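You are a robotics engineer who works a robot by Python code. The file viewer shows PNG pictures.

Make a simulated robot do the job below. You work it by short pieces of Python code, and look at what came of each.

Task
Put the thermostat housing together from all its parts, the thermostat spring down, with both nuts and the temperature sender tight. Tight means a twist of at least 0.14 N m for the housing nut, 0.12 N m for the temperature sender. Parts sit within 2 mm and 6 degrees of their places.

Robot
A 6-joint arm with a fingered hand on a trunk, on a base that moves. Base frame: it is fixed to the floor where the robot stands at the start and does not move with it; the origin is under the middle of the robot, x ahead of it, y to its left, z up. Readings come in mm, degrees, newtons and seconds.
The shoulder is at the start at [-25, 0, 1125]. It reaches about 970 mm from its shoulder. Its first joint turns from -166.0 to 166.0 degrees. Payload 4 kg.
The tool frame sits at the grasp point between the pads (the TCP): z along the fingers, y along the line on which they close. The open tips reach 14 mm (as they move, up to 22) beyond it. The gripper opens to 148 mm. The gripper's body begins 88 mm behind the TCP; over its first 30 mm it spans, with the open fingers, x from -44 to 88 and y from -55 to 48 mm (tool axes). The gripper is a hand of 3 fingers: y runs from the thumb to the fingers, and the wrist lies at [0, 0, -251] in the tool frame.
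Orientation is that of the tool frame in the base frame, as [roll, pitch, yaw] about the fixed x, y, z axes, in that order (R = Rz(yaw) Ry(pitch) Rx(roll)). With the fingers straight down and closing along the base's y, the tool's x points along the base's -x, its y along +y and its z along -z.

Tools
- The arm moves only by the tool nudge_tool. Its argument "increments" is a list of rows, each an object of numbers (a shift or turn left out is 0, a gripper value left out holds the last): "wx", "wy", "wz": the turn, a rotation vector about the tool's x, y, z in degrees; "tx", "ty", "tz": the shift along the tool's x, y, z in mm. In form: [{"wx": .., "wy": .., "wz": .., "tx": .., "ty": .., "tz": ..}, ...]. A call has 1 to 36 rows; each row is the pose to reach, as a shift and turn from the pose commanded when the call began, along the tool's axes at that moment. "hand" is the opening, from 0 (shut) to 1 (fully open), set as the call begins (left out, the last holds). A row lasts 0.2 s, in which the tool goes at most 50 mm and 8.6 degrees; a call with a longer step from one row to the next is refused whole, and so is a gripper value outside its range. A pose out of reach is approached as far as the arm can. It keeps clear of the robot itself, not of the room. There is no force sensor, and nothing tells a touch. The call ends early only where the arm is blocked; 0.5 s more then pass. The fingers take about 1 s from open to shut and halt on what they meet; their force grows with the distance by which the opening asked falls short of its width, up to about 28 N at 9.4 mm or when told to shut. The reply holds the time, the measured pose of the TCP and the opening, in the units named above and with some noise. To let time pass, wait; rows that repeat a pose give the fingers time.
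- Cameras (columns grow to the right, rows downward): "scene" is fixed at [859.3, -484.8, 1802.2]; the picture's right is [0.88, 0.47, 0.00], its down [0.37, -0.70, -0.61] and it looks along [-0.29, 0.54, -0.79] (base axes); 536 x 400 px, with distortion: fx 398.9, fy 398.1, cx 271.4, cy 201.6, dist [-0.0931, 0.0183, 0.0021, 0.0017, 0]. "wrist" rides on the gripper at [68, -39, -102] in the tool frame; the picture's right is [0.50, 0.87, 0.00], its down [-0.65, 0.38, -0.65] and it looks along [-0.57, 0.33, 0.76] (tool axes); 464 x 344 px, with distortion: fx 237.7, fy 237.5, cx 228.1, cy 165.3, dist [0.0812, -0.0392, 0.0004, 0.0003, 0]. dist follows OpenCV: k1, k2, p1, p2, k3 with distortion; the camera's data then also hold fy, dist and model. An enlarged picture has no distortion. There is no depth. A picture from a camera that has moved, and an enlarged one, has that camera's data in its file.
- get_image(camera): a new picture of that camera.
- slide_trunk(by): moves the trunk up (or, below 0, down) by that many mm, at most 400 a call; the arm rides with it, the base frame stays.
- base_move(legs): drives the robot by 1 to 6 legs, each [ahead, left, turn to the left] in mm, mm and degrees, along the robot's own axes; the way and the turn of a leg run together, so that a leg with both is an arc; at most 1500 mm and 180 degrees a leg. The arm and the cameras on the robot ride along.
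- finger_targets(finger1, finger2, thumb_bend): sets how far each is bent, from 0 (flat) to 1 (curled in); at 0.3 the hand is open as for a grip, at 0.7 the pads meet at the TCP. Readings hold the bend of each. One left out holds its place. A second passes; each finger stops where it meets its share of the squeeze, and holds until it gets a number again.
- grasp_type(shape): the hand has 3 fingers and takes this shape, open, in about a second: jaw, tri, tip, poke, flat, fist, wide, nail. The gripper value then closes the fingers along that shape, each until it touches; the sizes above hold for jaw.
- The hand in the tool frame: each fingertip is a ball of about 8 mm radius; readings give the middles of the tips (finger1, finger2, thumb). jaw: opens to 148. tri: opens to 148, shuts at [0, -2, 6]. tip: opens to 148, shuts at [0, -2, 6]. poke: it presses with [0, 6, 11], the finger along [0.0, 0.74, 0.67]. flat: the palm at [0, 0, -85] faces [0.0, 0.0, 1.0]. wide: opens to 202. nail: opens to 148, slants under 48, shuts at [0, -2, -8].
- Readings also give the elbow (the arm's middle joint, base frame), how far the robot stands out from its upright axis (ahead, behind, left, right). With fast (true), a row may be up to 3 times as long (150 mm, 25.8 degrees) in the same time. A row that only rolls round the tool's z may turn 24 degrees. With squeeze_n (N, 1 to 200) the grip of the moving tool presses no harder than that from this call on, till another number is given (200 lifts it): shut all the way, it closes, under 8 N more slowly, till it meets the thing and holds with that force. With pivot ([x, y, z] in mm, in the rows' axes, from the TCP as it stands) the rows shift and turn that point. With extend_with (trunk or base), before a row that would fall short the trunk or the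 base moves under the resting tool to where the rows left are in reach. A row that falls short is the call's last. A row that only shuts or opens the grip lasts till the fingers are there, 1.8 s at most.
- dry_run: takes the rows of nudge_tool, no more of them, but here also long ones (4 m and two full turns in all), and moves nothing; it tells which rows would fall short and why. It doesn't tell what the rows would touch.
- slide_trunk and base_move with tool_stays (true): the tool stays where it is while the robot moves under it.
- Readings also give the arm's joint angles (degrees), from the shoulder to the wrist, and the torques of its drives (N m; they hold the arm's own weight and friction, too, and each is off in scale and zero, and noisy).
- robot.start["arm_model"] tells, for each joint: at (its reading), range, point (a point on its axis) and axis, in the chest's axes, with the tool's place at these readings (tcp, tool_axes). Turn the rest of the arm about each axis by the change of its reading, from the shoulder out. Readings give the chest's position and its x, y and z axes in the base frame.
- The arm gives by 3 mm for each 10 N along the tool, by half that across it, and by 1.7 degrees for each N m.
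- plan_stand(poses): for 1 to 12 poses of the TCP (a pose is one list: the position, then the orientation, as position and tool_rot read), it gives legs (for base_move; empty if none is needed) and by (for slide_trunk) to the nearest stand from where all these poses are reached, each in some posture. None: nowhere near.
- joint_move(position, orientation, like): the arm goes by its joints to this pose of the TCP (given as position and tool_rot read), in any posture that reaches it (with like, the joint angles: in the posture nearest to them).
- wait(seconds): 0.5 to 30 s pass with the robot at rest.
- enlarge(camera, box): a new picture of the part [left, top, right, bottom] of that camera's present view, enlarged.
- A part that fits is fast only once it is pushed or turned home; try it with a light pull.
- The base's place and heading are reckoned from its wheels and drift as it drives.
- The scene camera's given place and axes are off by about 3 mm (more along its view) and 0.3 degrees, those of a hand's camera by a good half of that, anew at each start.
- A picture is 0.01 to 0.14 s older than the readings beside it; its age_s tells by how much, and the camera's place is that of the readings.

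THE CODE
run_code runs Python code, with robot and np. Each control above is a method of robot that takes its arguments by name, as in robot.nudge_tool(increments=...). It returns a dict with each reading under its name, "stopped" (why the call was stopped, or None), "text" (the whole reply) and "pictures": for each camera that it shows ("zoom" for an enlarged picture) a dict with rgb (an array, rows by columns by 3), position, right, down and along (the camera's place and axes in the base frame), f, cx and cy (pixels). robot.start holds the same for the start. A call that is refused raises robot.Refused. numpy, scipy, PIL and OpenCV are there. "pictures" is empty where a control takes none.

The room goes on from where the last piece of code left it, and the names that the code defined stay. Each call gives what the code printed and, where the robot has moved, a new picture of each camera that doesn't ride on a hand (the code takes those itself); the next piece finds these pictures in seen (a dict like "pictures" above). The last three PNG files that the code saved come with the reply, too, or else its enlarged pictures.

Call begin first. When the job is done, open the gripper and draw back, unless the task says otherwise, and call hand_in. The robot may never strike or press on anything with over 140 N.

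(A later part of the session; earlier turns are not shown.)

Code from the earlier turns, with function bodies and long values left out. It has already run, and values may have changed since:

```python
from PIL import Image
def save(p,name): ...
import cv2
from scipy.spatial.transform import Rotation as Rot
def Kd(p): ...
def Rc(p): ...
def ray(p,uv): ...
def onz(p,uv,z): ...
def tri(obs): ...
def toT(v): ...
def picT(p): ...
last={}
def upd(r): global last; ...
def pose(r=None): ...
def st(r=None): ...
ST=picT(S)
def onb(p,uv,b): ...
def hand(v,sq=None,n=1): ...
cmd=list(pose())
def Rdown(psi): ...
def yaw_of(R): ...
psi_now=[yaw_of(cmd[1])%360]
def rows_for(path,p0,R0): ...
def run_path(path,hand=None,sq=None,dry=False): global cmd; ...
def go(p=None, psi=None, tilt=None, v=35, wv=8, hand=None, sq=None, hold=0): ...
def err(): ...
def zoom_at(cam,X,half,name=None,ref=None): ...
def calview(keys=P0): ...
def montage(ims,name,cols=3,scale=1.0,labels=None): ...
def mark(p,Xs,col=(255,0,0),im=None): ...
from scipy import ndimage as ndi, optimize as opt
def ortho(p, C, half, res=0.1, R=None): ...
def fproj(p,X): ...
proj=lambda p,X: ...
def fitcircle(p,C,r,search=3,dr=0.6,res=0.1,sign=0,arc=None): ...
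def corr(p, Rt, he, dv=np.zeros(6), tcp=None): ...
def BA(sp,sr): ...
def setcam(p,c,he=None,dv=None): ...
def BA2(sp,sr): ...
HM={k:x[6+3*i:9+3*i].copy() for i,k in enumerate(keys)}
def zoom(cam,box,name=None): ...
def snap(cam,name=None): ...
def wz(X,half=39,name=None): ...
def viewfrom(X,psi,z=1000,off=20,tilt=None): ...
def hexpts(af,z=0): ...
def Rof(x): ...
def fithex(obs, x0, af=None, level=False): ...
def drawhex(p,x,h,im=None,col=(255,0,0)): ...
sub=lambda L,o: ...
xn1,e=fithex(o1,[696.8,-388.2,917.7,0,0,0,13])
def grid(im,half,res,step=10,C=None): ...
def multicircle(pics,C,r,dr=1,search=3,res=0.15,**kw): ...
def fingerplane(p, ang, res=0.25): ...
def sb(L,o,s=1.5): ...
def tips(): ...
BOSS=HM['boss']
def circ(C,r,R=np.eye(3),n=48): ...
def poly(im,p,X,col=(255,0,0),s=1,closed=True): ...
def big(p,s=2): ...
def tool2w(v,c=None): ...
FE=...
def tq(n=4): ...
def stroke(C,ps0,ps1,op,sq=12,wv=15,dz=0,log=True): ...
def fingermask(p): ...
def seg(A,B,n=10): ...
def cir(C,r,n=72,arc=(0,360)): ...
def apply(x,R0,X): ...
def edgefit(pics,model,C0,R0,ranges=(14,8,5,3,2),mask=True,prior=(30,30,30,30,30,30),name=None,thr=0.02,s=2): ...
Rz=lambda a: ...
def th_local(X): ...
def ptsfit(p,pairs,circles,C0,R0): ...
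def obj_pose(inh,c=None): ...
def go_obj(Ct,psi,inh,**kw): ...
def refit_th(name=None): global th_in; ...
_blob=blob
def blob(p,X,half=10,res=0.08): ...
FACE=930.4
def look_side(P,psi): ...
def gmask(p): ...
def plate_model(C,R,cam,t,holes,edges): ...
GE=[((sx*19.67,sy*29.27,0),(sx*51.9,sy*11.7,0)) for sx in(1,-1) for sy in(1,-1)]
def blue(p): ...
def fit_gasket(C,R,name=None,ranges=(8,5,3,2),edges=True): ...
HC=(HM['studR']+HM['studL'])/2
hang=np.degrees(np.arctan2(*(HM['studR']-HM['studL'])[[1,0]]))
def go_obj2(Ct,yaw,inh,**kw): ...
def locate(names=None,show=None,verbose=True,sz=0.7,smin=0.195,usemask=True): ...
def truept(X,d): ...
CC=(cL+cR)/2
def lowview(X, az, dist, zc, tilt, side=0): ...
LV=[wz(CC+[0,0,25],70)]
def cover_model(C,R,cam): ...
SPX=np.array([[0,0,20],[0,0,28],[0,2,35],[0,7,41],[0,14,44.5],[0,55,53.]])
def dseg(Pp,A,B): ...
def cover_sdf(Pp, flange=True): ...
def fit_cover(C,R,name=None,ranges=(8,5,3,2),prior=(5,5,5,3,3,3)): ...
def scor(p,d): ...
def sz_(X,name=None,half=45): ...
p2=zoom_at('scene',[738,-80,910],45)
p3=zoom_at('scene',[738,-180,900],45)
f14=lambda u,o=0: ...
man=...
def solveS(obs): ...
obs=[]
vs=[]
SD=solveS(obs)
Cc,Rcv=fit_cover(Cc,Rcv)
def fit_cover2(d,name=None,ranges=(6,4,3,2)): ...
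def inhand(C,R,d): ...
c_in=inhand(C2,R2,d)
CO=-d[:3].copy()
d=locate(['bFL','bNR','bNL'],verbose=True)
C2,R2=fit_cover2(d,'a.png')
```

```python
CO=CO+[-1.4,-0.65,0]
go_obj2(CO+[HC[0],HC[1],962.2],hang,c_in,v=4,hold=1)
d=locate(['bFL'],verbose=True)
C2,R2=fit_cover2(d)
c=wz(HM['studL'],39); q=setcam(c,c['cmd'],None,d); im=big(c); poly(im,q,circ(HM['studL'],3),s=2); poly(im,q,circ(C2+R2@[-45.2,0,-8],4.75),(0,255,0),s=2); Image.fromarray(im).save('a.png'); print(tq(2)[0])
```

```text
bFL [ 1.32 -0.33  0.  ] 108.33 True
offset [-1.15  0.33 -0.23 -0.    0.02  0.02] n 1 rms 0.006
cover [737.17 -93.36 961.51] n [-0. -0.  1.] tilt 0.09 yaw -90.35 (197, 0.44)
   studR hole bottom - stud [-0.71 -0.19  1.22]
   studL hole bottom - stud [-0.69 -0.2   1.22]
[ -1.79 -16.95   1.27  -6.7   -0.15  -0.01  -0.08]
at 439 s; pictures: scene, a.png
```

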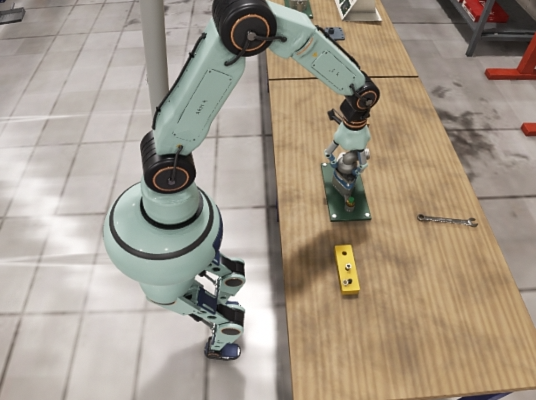

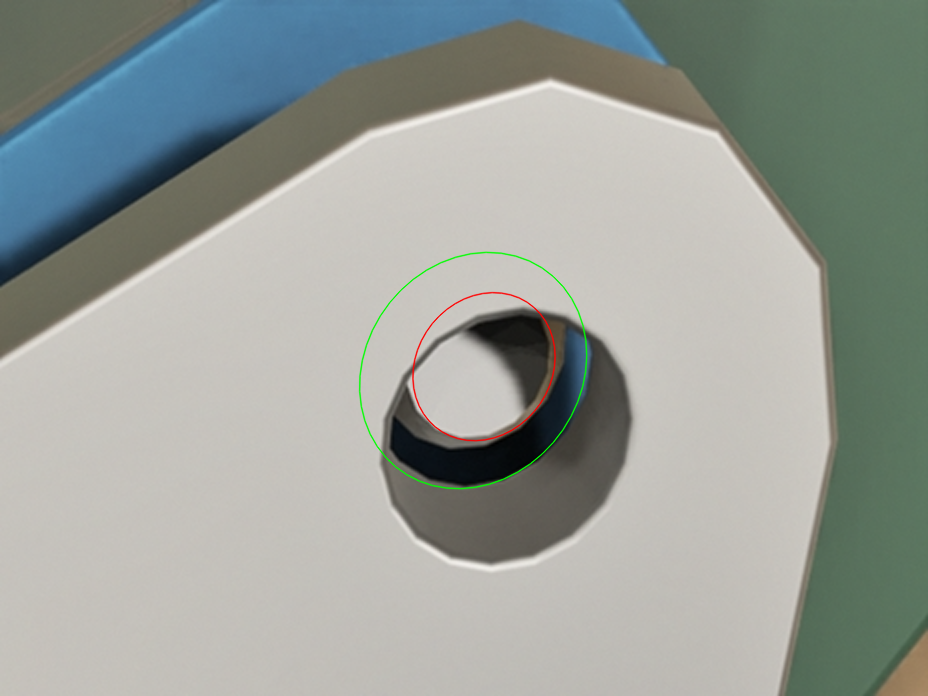

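```python
CO=CO+[0.4,0.1,0]
for z in (959,956,951,946,942,940.3,939.3):
    go_obj2(CO+[HC[0],HC[1],z],hang,c_in,v=2,hold=1); T=tq(2)[0]; print(z,T,err()[0],last['opening'])
    if T[3]>-6.7+1.6: break
d=locate(['bFL'],verbose=True)
C2,R2=fit_cover2(d if d is not None else np.zeros(6),'a.png')
```

```text
959 [ -1.67 -16.98   1.25  -6.49  -0.14  -0.02  -0.05] [-1.59  0.96 -1.21] 52.5
956 [ -1.89 -17.13   1.24  -6.54  -0.14  -0.04  -0.04] [-1.36 -0.23 -0.11] 52.5
951 [ -1.67 -17.37   1.18  -6.74  -0.13  -0.12  -0.08] [-1.95  0.94 -0.91] 52.5
946 [ -1.88 -17.23   1.14  -6.33  -0.17  -0.06  -0.08] [-0.88  0.19 -0.71] 52.5
942 [ 1.4  -6.84  1.25 -0.35 -1.45  0.04 -0.34] [-2.41  1.91  8.09] 49.9
   bFL [-4.33 -3.03  0.  ] 99.83 False
no landmarks
cover [737.9  -93.11 942.75] n [-0.15  0.03  0.99] tilt 8.6 yaw -89.67 (158, 0.47)
   studR hole bottom - stud [  1.71  -0.14 -16.19]
   studL hole bottom - stud [  0.67  -0.19 -18.73]
at 452 s; pictures: scene, a.png
```

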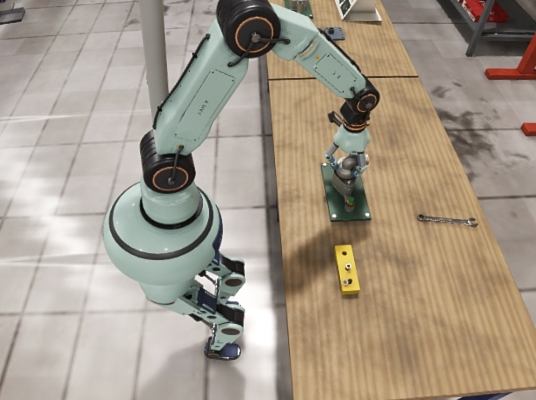

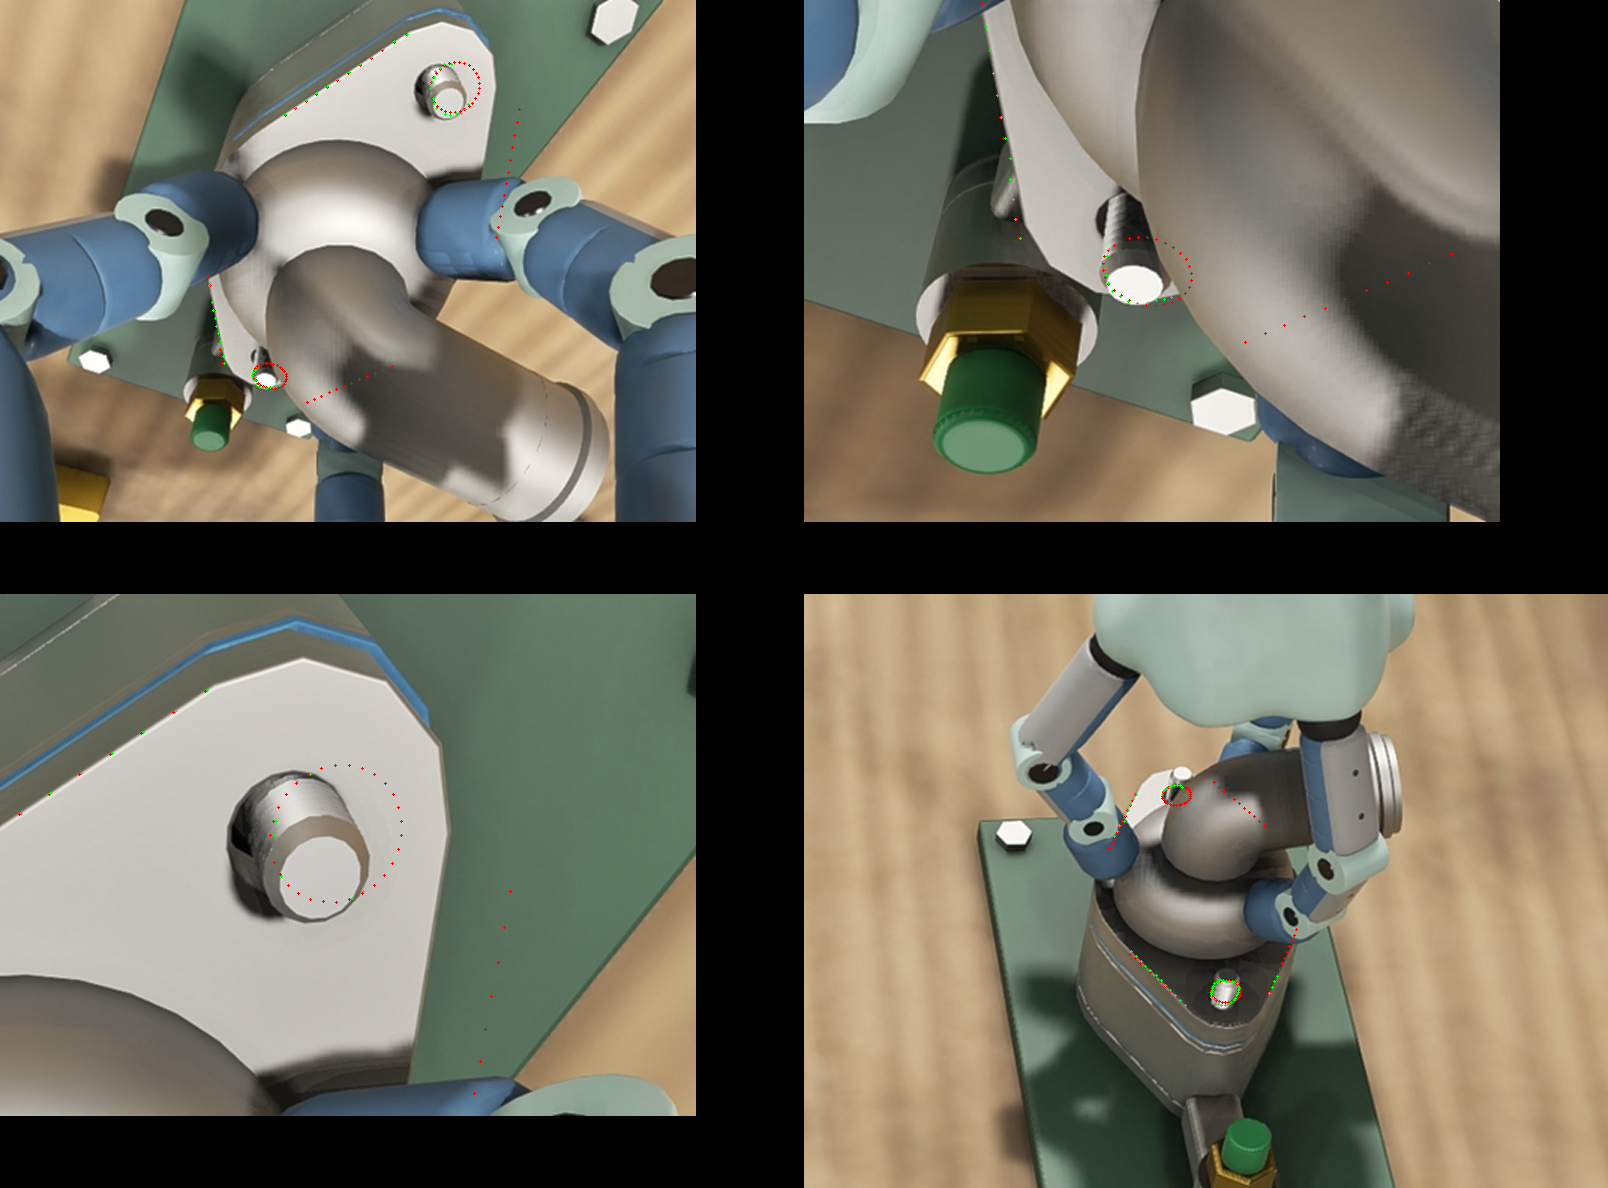

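```python
tl=Rot.from_matrix(cmd[1]@Rdown(psi_now[0]).T).as_rotvec(degrees=True)
go(cmd[0]+[0,0,7],tilt=tl,v=4,hand=76/148,hold=2); print(tq(1)[0],last['opening'])
go(cmd[0]+[0,0,70],tilt=tl,v=10); hand(1.0,sq=200)
qs=[]
for psi in (60,150,240):
    viewfrom(HC,psi,1045,15); d=locate(['bNR','bFR','bNL','bFL'],verbose=False); c=wz(HC+[0,0,-5],85); qs.append(setcam(c,c['cmd'],None,d))
montage(qs+[sz_(HC)],'a.png',2,1.4)
```

```text
[ -1.6  -15.84   1.15  -5.64  -0.13  -0.05  -0.07] 75.3
offset [-0.63  0.69  0.21  0.01  0.02 -0.02] n 2 rms 0.019
offset [-0.21  0.75  0.54 -0.06 -0.04  0.25] n 4 rms 0.035
offset [-1.31  0.9   0.37  0.03  0.03  0.01] n 1 rms 0.01
at 466 s; pictures: scene, a.png
```

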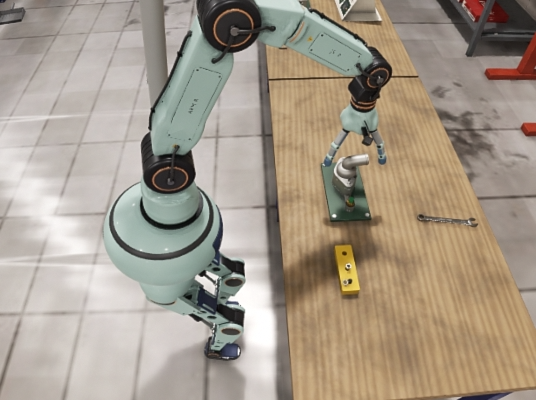

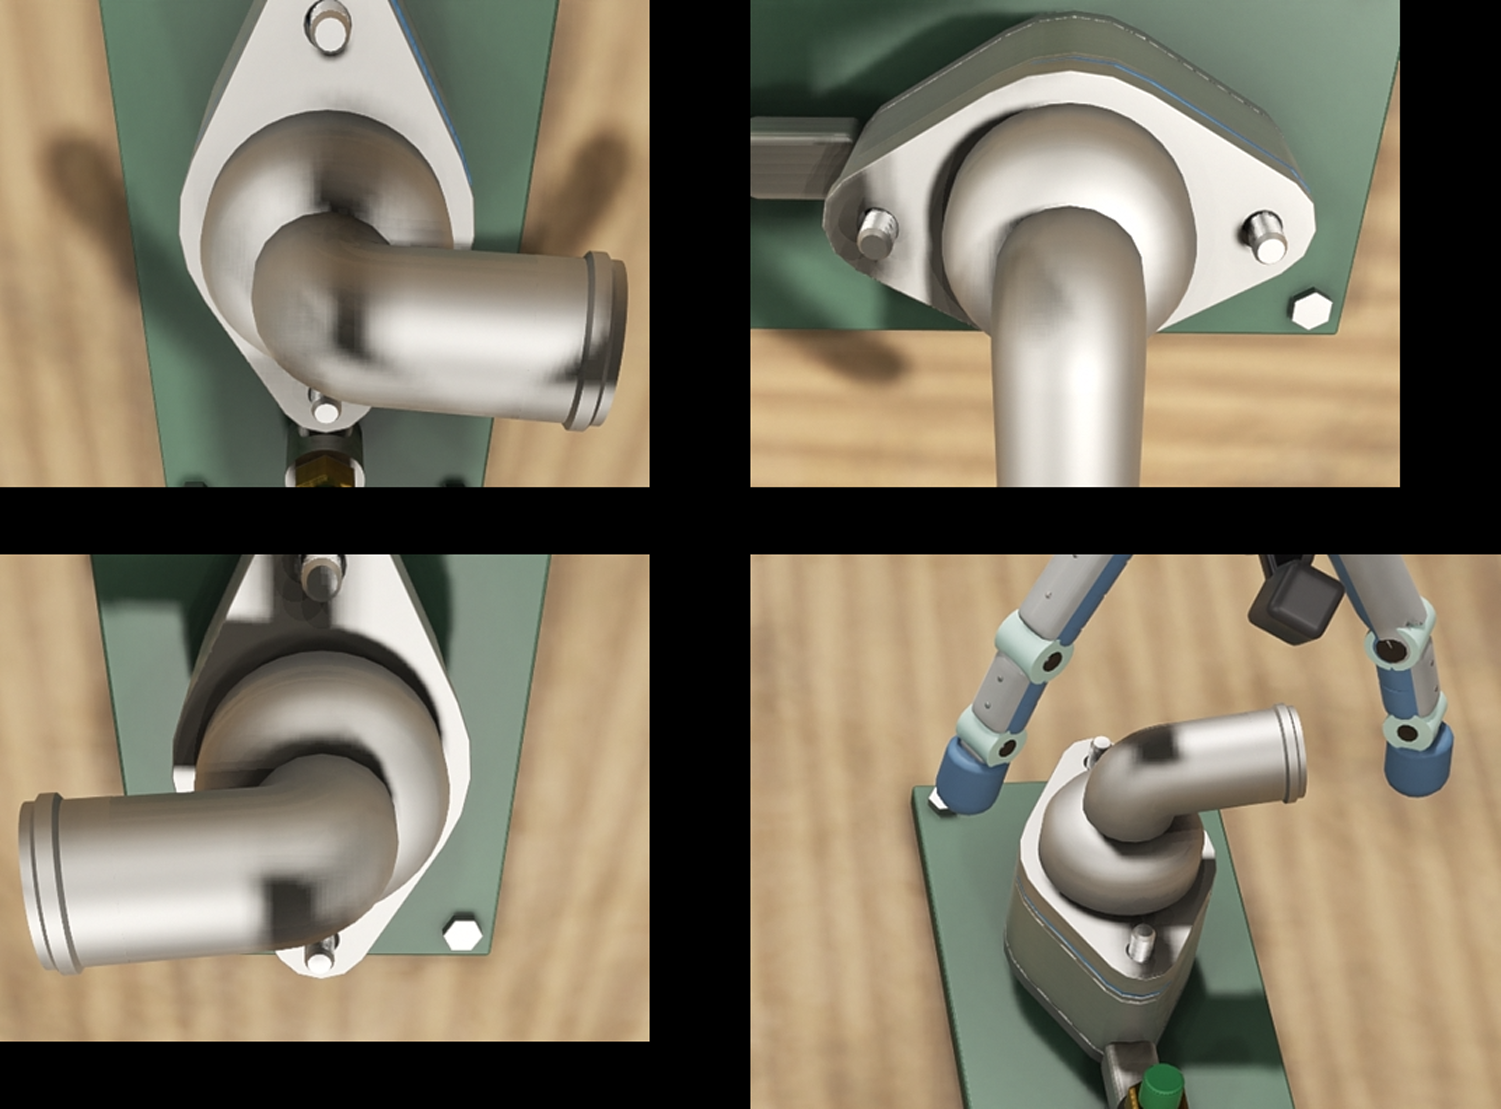

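```python
def hidemask(p,C,R,g=1.0):
    im=np.zeros(p['rgb'].shape[:2],np.uint8)
    for X in [SPX[i]+(SPX[i+1]-SPX[i])*t for i in range(5) for t in np.linspace(0,1,8)]:
        Xw=C+R@X; q=proj(p,Xw)[0]; cv2.circle(im,(int(q[0]),int(q[1])),int((16.2+g)*p['f']/(Rc(p)@(Xw-p['position']))[2]),1,-1)
    pts=np.vstack([proj(p,C+circ([0,0,z],r_+g)@R.T) for z,r_ in((0,28.9),(14.5,28.9),(23.5,24.5))]); cv2.fillConvexPoly(im,cv2.convexHull(pts.astype(np.int32)),1)
    return im>0
ps=sz_(HC); pics=qs+[ps]; C0=np.array([HC[0],HC[1],940.]); R0=Rz(hang)
OM=sum([seg(A,B,12) for A,B in GE],[])
COV,RCOV,e=edgefit(pics,OM,C0,R0,ranges=(4,3,2,2),mask=lambda p:hidemask(p,C0,R0),prior=(3,3,3,2,2,2),name='b.png',s=1.4)
print(COV-[HC[0],HC[1],FACE],RCOV[:,2],yaw_of(RCOV)-hang,e)
ims=[]
for p in pics+LV:
    m=hidemask(p,C0,R0,0) if p is not LV[0] else hidemask(p,CC,Rz(23.3-90),0); im=p['rgb'].copy(); im[m^ndi.binary_erosion(m)]=(255,0,0); ims.append(im)
montage(ims,'a.png',3)
```

```text
[ 0.08 -1.35 10.99] [ 0.02 -0.01  1.  ] 1.0572515277592203 (149, 0.3)
at 466 s; pictures: b.png, a.png
```

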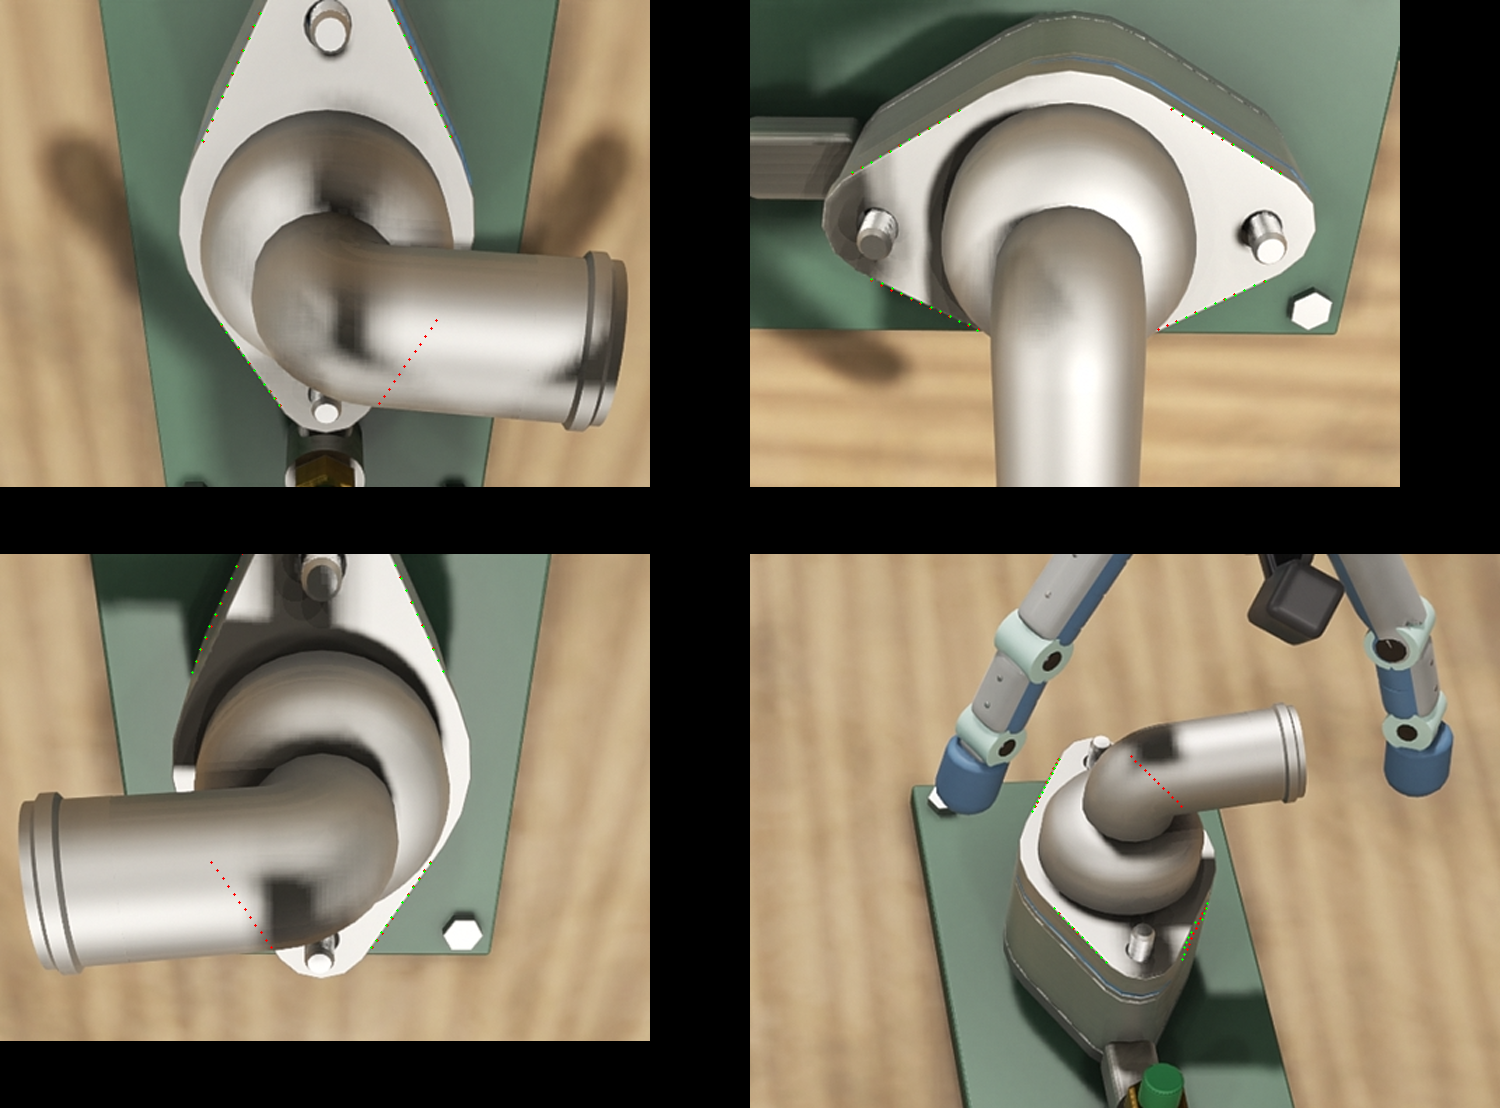

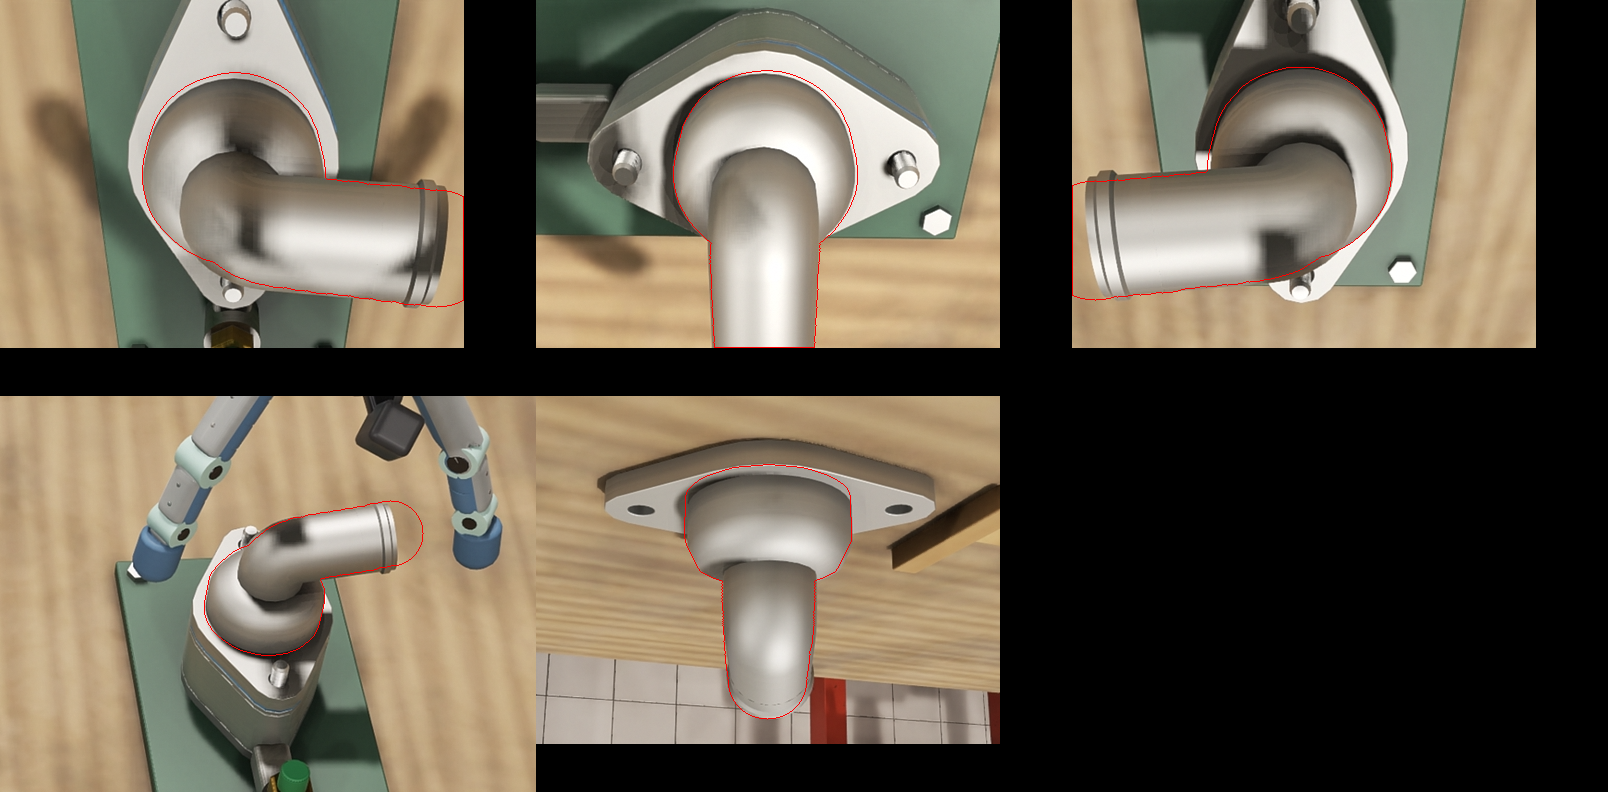

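```python
CV0=np.array([HC[0],HC[1]-0.5,940.6]); RCV=Rz(hang)
def boxsdf(Pp,lo,hi):
    q=np.maximum(np.array(lo)-Pp,Pp-np.array(hi)); return np.linalg.norm(np.maximum(q,0),axis=1)+np.minimum(q.max(1),0)
def cylsdf(Pp,c,r,z0,z1):
    q=np.c_[np.hypot(Pp[:,0]-c[0],Pp[:,1]-c[1])-r,np.maximum(z0-Pp[:,2],Pp[:,2]-z1)]; return np.linalg.norm(np.maximum(q,0),axis=1)+np.minimum(q.max(1),0)
def scene_parts(Pp):
    L=(Pp-CV0)@RCV; Lh=L.copy(); Lh[:,2]=np.where(L[:,2]<0,-1,L[:,2])
    ax,ay=np.abs(L[:,0]),np.abs(L[:,1]); tt=np.clip(ax-ay*0.479/0.878,0,45.2); pl=np.hypot(ax-tt,ay)-(35.3-tt*0.479); dz=L[:,2]
    return dict(table=Pp[:,2]-879.5,plate=boxsdf(Pp,[680,-229,879],[796,-8,895]),flange=np.where((pl>0)&(dz>0),np.hypot(pl,dz),np.maximum(pl,dz)),
      dome=cover_sdf(L,flange=False),sender=np.minimum(cylsdf(Pp,BOSS,13,880,925),cylsdf(Pp,BOSS,7,880,937.5)),
      studs=np.minimum(cylsdf(Pp,HM['studR'],4,930,952.3),cylsdf(Pp,HM['studL'],4,930,952.3)),
      tray=boxsdf(Pp,[676,-445,879],[716,-322,902.5]),H=boxsdf(Pp,[800,160,879],[880,290,900]))
FJ={13:[(14.3,6),(30.3,-8.4),(45.1,-39),(36,-88)],60:[(37.5,6),(52.2,-11),(60,-44),(36,-88)],148:[(82,6),(78,-15),(65,-46),(36,-88)]}
def finger_chain(op):
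    ks=sorted(FJ); A=np.array([FJ[k] for k in ks],float)
    return np.array([[np.interp(op,ks,A[:,i,j]) for j in range(2)] for i in range(4)])
def finger_pts(ang,ch,rt=8,rd=9):
    u=np.array([np.cos(np.radians(ang)),np.sin(np.radians(ang)),0]); J=[u*r+[0,0,z] for r,z in ch]; Pp=[];Rr=[]
    for (A,B),(r0,r1) in zip(zip(J[:-1],J[1:]),[(rt,rd),(8.5,9),(9,9.5)]):
        for t in np.linspace(0,1,9): Pp.append(A+(B-A)*t); Rr.append(r0+(r1-r0)*t)
    return np.array(Pp),np.array(Rr)
def clearance(P,R,op,ignore=()):
    pts=[finger_pts(a,finger_chain(op)) for a in(30,150,270)]+[(np.array([[68,-39,-108],[0,0,-130.]]),np.array([22,50.]))]
    Pp=np.vstack([p for p,r in pts])@R.T+P; Rr=np.concatenate([r for p,r in pts])
    D={k:(v-Rr).min() for k,v in scene_parts(Pp).items() if k not in ignore}; k=min(D,key=D.get); return round(D[k],1),k
P,psi,tl,lo=lowview(HC,125,230,1005,28); R=Rot.from_rotvec(tl,degrees=True).as_matrix()@Rdown(psi)
print(P,psi,tl,lo,[clearance(P+[0,0,h],R,148) for h in (0,30,60,90)])
```

```text
[672.94  -0.81 951.74] 95 [-22.94 -16.06  -0.  ] 917.1950737527727 [(np.float64(16.2), 'dome'), (np.float64(29.8), 'dome'), (np.float64(52.0), 'dome'), (np.float64(77.5), 'dome')]
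at 466 s; pictures: none, as the robot has not moved
```

```python
P,psi,tl,lo=lowview(HC,125,250,1012,28)
go([P[0],P[1],1060],psi); go(P+[0,0,70],psi,tilt=tl,wv=5); go(P,psi,tilt=tl,v=15,hold=1); st()
d=locate(['studL','bNL','bFL','bNR'],verbose=True)
a=wz(HC+[0,0,-12],70); b=wz(HM['studL']+[-8,0,-15],39); montage([a,b],'a.png',1,2)
SV=[setcam(p,p['cmd'],None,d if d is not None else np.zeros(6)) for p in (a,b)]
go(P+[0,0,80],psi,tilt=tl,v=20); go([P[0],P[1],1060],psi)
```

```text
t 473.7 pos [659.63  14.83 957.8 ] rpy [165.3  23.9  91.8] open 147.7 jaw bend [0.3, 0.3, 0.3] q [-46.9, 23.3, 0.0, 115.1, -44.2, 51.3, 72.8]
   studL [-1.07  2.69  0.  ] 0.21 True
   bNL [ 2.15 -1.13  0.  ] 112.86 True
   bFL [ 3.61 -1.14  0.  ] -123.48 False
   bNR [ 2.95 -3.44  0.  ] 115.55 False
offset [-1.55  0.27  0.99 -0.01 -0.04 -0.03] n 2 rms 0.778
at 476 s; pictures: scene, a.png
```

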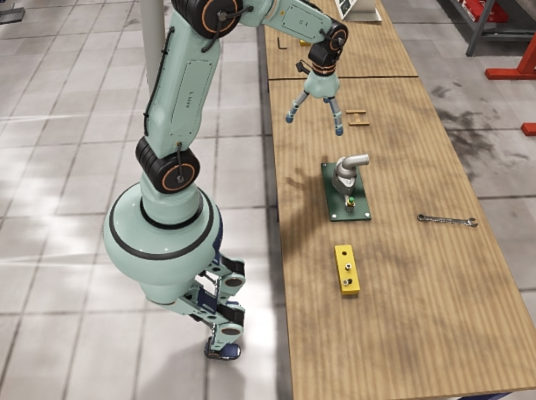

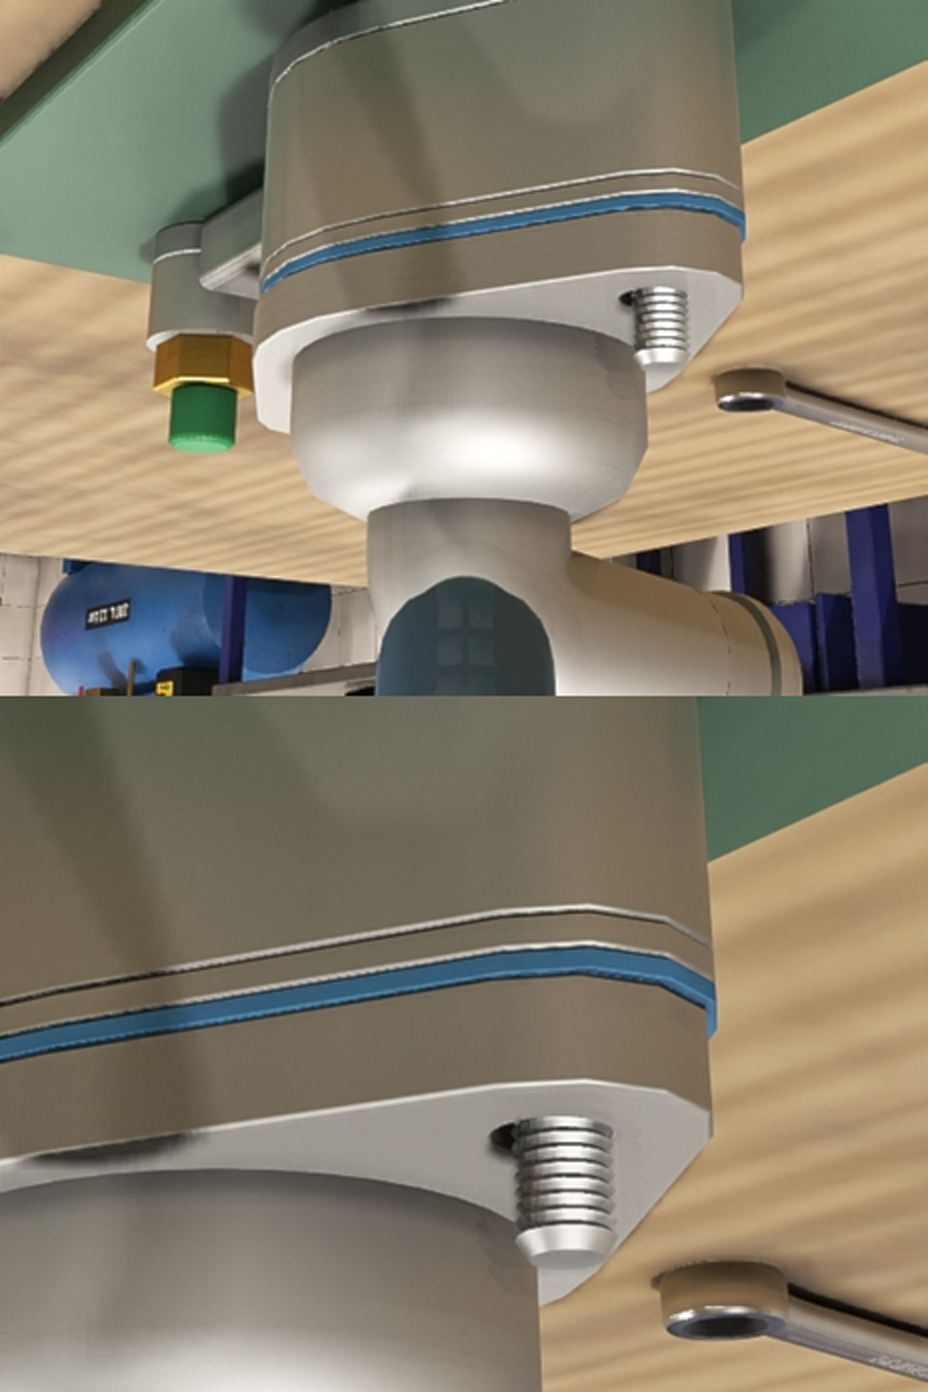

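```python
CV0=np.array([HC[0],HC[1],941.4]); SPX=np.array([[0,0,20],[0,0,28],[0,2,35],[0,7,41],[0,14,44],[0,50,50.5]])
FJ[0]=[(7.8,6),(24,-8),(40.5,-38),(36,-88)]
def fclear(stud,ang,zb,op,tilt=None):
    # one finger at world angle ang, ball centre at height zb
    Pp,Rr=finger_pts(0,finger_chain(op)); R=Rdown(ang); Pw=(Pp-[0,0,6])@R.T
    if tilt is not None: Pw=Rot.from_rotvec(tilt,degrees=True).apply(Pw)
    Pw=Pw+[stud[0],stud[1],zb]; d=scene_parts(Pw)['dome']-Rr; return d.min(),d.argmin()
for zb in (949.4,955):
  for op in (8,20):
    print('ball z',zb,'open',op)
    for th in (90,100,110,120,130,140):
        a=fclear(HM['studL'],90-th,zb,op); b=fclear(HM['studL'],90+th,zb,op)
        print('   th',th,'spout side %.1f (%d)'%a,'back side %.1f (%d)'%b)
```

```text
ball z 949.4 open 8
   th 90 spout side 9.9 (0) back side 9.8 (0)
   th 100 spout side 7.9 (0) back side 7.7 (0)
   th 110 spout side 5.4 (3) back side 5.2 (3)
   th 120 spout side -1.1 (17) back side 1.8 (4)
   th 130 spout side -6.9 (17) back side -1.8 (5)
   th 140 spout side -11.6 (17) back side -5.1 (6)
ball z 949.4 open 20
   th 90 spout side 11.8 (0) back side 11.6 (0)
   th 100 spout side 8.8 (0) back side 8.6 (0)
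   th 110 spout side 4.4 (17) back side 5.5 (0)
   th 120 spout side -2.9 (17) back side 1.8 (3)
   th 130 spout side -9.2 (17) back side -2.7 (4)
   th 140 spout side -14.3 (16) back side -6.9 (4)
ball z 955 open 8
   th 90 spout side 9.9 (0) back side 9.8 (0)
   th 100 spout side 7.9 (0) back side 7.7 (0)
   th 110 spout side 5.6 (1) back side 5.4 (1)
   th 120 spout side 0.4 (16) back side 2.8 (2)
   th 130 spout side -5.1 (16) back side 0.2 (3)
   th 140 spout side -9.3 (16) back side -2.7 (6)
ball z 955 open 20
   th 90 spout side 11.8 (0) back side 11.6 (0)
   th 100 spout side 8.8 (0) back side 8.6 (0)
   th 110 spout side 5.4 (16) back side 5.5 (0)
   th 120 spout side -1.5 (16) back side 2.2 (1)
   th 130 spout side -7.4 (15) back side -1.3 (2)
   th 140 spout side -12.3 (15) back side -4.5 (2)
at 476 s; pictures: none, as the robot has not moved
```

```python
go([660,-100,1060],120); go([697,-388,1040],120); hand(26/148,n=2)
go([696.9,-388.1,945],v=20); go([696.9,-388.1,930],v=6,hold=1)
a=wz([696.9,-388.1,914],39,'a.png'); Image.fromarray(big(a)).save('a.png')
```

```text
at 485 s; pictures: scene, a.png
```

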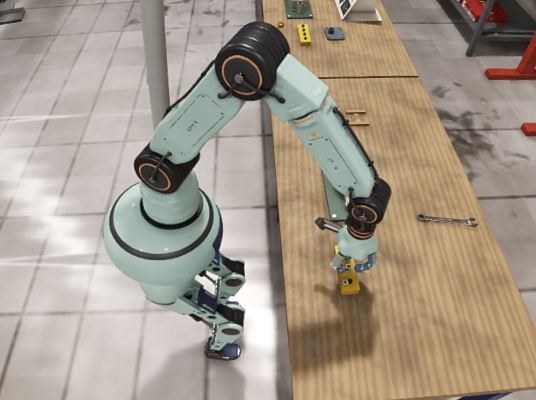

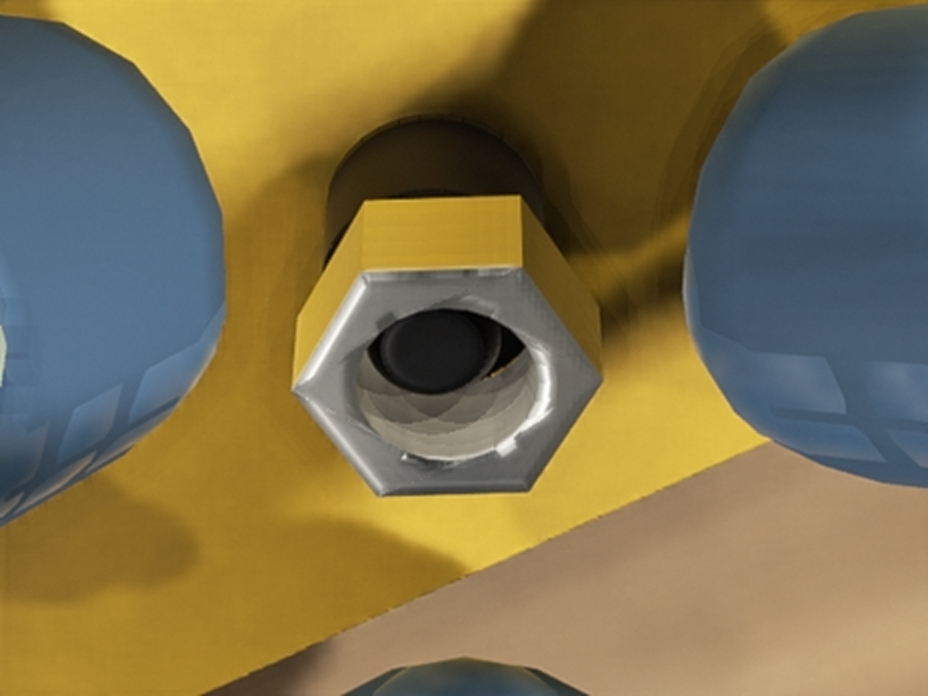

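```python
f2=lambda L:[(np.array(u,float)+.5)/2-.5 for u in L]
xa,e=fithex([(a,f2([(360,270),(524,267),(603,378),(531,492),(378,497),(292,390)]))],xn1,af=13.0,level=True); print(xa,e)
for h in (6.4,6.8,7.2): print(h,(proj(a,xa[:3]+hexpts(13,-h)@Rof(xa).T)+.5)*2-.5)
```

```text
[ 695.62 -388.26  918.79    0.     -0.     62.48   12.85] 0.04591818875911541
6.4 [[599.77 306.28]
 [520.35 194.14]
 [364.55 199.89]
 [297.56 317.1 ]
 [380.85 422.18]
 [527.53 417.09]]
6.8 [[599.48 301.89]
 [520.22 189.86]
 [364.76 195.61]
 [297.91 312.69]
 [381.02 417.69]
 [527.39 412.6 ]]
7.2 [[599.18 297.52]
 [520.09 185.6 ]
 [364.97 191.35]
 [298.26 308.31]
 [381.18 413.21]
 [527.25 408.13]]
at 485 s; pictures: none, as the robot has not moved
```

```python
def nut_model(C,R,cam,h=6.4):
    V=hexpts(13.0); cl=R.T@(cam-C); M=[]
    for i in range(6):
        A,B=V[i],V[(i+1)%6]; M+=seg(A,B,10); n=(A+B)/2
        if n@(cl-n)>8: M+=seg(A-[0,0,h],B-[0,0,h],10)
    return M
def fit_nut(C,R,name=None,ranges=(16,9,5,3,2),prior=(3,3,2,3,3,10),mask=True,d=None):
    p=wz(C,39)
    if d is not None: p=setcam(p,p['cmd'],None,d)
    C,R,e=edgefit([p],nut_model(C,R,p['position']),C,R,ranges=ranges,mask=mask,name=name,prior=prior)
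    print('nut',C,'n',R[:,2],'tilt',round(np.degrees(np.arccos(R[2,2])),1),'yaw',round(yaw_of(R)%60,1),e); return C,R
go([xa[0],xa[1],921.3],122.5,v=4,hold=1)
Cn,Rn=fit_nut(xa[:3],Rz(2.5),prior=(3,3,1,.1,.1,5))
go([Cn[0],Cn[1],Cn[2]+2.5],hold=1)
hand(0,sq=7,n=3); print(last['opening'],tips())
go(cmd[0]+[0,0,14],v=3,hold=1); print(last['opening'],tips())
Cn,Rn=fit_nut(cmd[0]+[0,0,-2.5],Rn,'a.png'); print(Cn-cmd[0]); Image.fromarray(big(wz(Cn,39))).save('b.png')
```

```text
nut [ 695.87 -387.72  919.13] n [ 0. -0.  1.] tilt 0.0 yaw 2.2 (90, 0.22)
10.7 [12.75  4.6  12.35  4.8  12.3   4.8 ]
10.7 [12.75  4.6  12.35  4.8  12.3   4.8 ]
nut [ 695.66 -387.3   934.43] n [ 0.01 -0.02  1.  ] tilt 1.2 yaw 1.8 (23, 0.18)
[-0.21  0.42 -1.19]
at 489 s; pictures: scene, a.png, b.png
```

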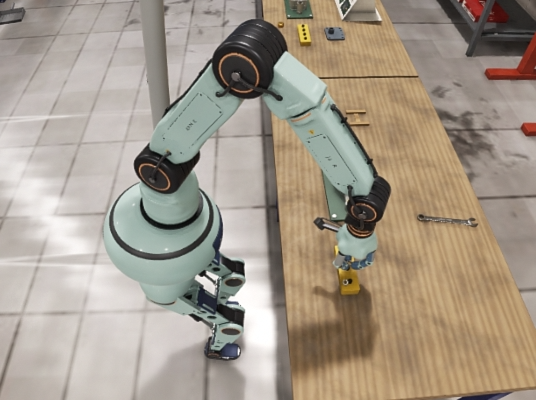

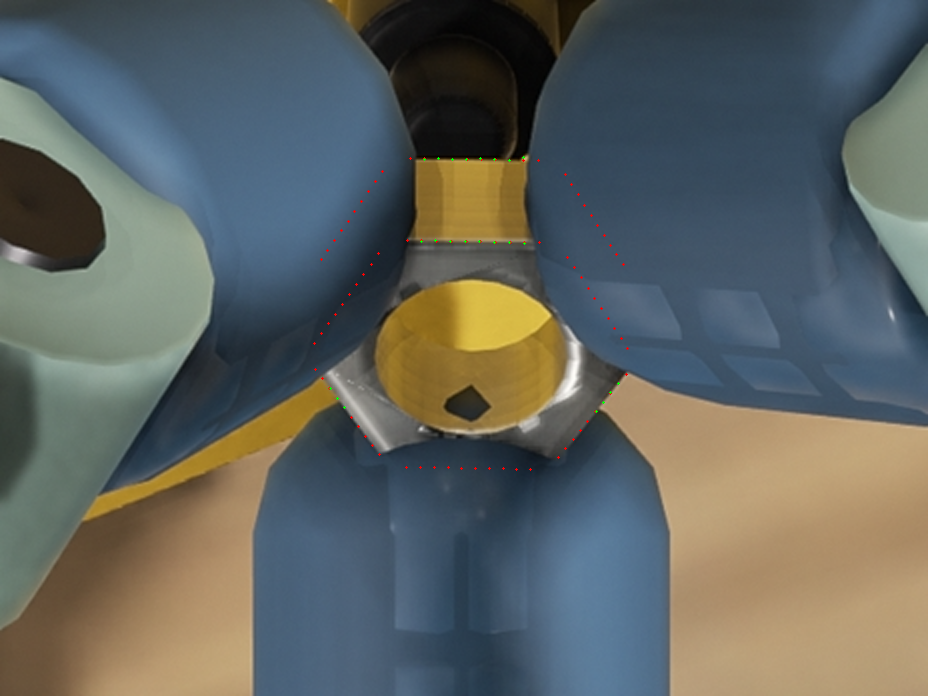

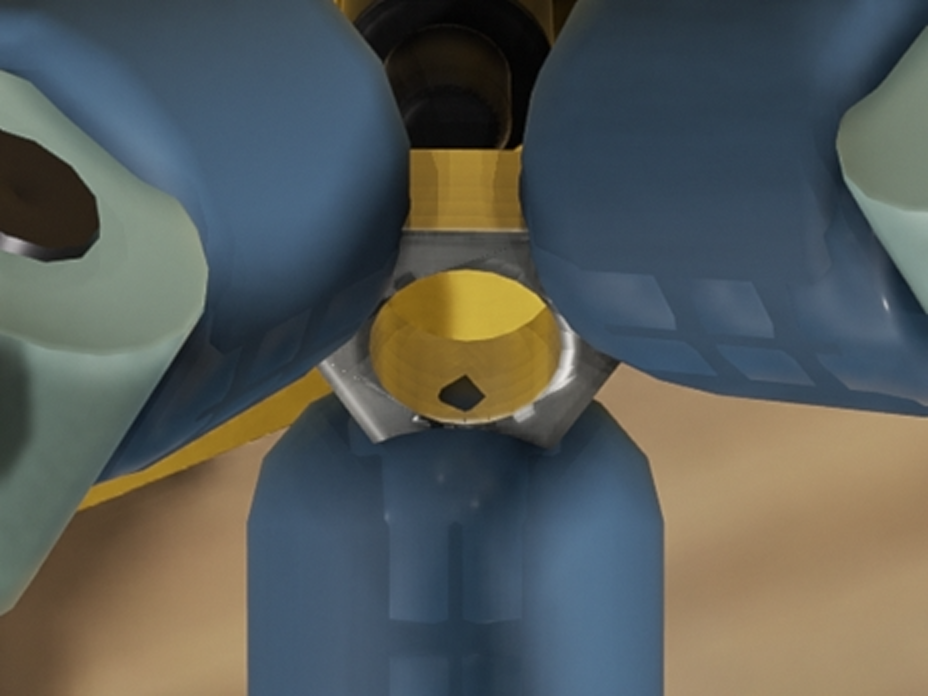

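```python
def nut_model(C,R,cam,h=6.4):
    V=hexpts(13.0); cl=R.T@(cam-C); M=[]
    for i in range(6):
        A,B=V[i],V[(i+1)%6]; M+=seg(A,B,10); n=(A+B)/2
        if n@(cl-n)>8: M+=seg(A-[0,0,h],B-[0,0,h],10)
    az=np.degrees(np.arctan2(cl[1],cl[0]))
    return M+cir((0,0,0),4.25,30)+cir((0,0,-h),4.25,12,(az+180-40,az+180+40))
Cn,Rn=fit_nut(Cn,Rn,'a.png',ranges=(6,4,3,2)); print(Cn-cmd[0])
n_in=(cmd[1].T@(Cn-cmd[0]),cmd[1].T@Rz(yaw_of(Rn))); print(n_in[0])
SL=HM['studL']; SR=HM['studR']
for ps in (120,125,130): print(ps,[clearance(np.array([SL[0],SL[1],z]),Rdown(ps),9,ignore=('studs',)) for z in (1020,1005,990,975,965,958)])
go([cmd[0][0],cmd[0][1],1035],v=20); go([SL[0]-40,SL[1]+15,1035],126,v=30); go([SL[0]-5,SL[1]+10,1000],v=15)
go([SL[0]+0.8,SL[1]-0.6,972],v=10,hold=1)
d=locate(usemask=False,show='b.png'); snap('wrist','c.png')
```

```text
nut [ 695.3  -387.1   934.94] n [-0.02 -0.01  1.  ] tilt 1.2 yaw 3.7 (63, 0.25)
[-0.58  0.62 -0.69]
[ 0.84 -0.15  0.69]
120 [(np.float64(24.3), 'dome'), (np.float64(15.1), 'dome'), (np.float64(7.8), 'dome'), (np.float64(4.1), 'dome'), (np.float64(1.3), 'dome'), (np.float64(-0.6), 'dome')]
125 [(np.float64(25.1), 'dome'), (np.float64(16.7), 'dome'), (np.float64(9.8), 'dome'), (np.float64(6.7), 'dome'), (np.float64(2.9), 'dome'), (np.float64(0.5), 'dome')]
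130 [(np.float64(25.8), 'dome'), (np.float64(18.3), 'dome'), (np.float64(12.0), 'dome'), (np.float64(6.2), 'dome'), (np.float64(1.8), 'dome'), (np.float64(-1.1), 'dome')]
   studR [-2.14 -1.42  0.  ] 0.04 False
   studL [ 0.5  -0.76  0.  ] 0.25 True
   bNR [ 0.32 -0.92  0.  ] 106.59 True
   bFR [ 1.73 -0.95  0.  ] -41.91 False
   bFL [0. 0. 0.] 0 False
offset [-0.35  0.69 -0.24 -0.01 -0.    0.02] n 2 rms 0.007
at 496 s; pictures: scene, a.png, b.png, c.png
```

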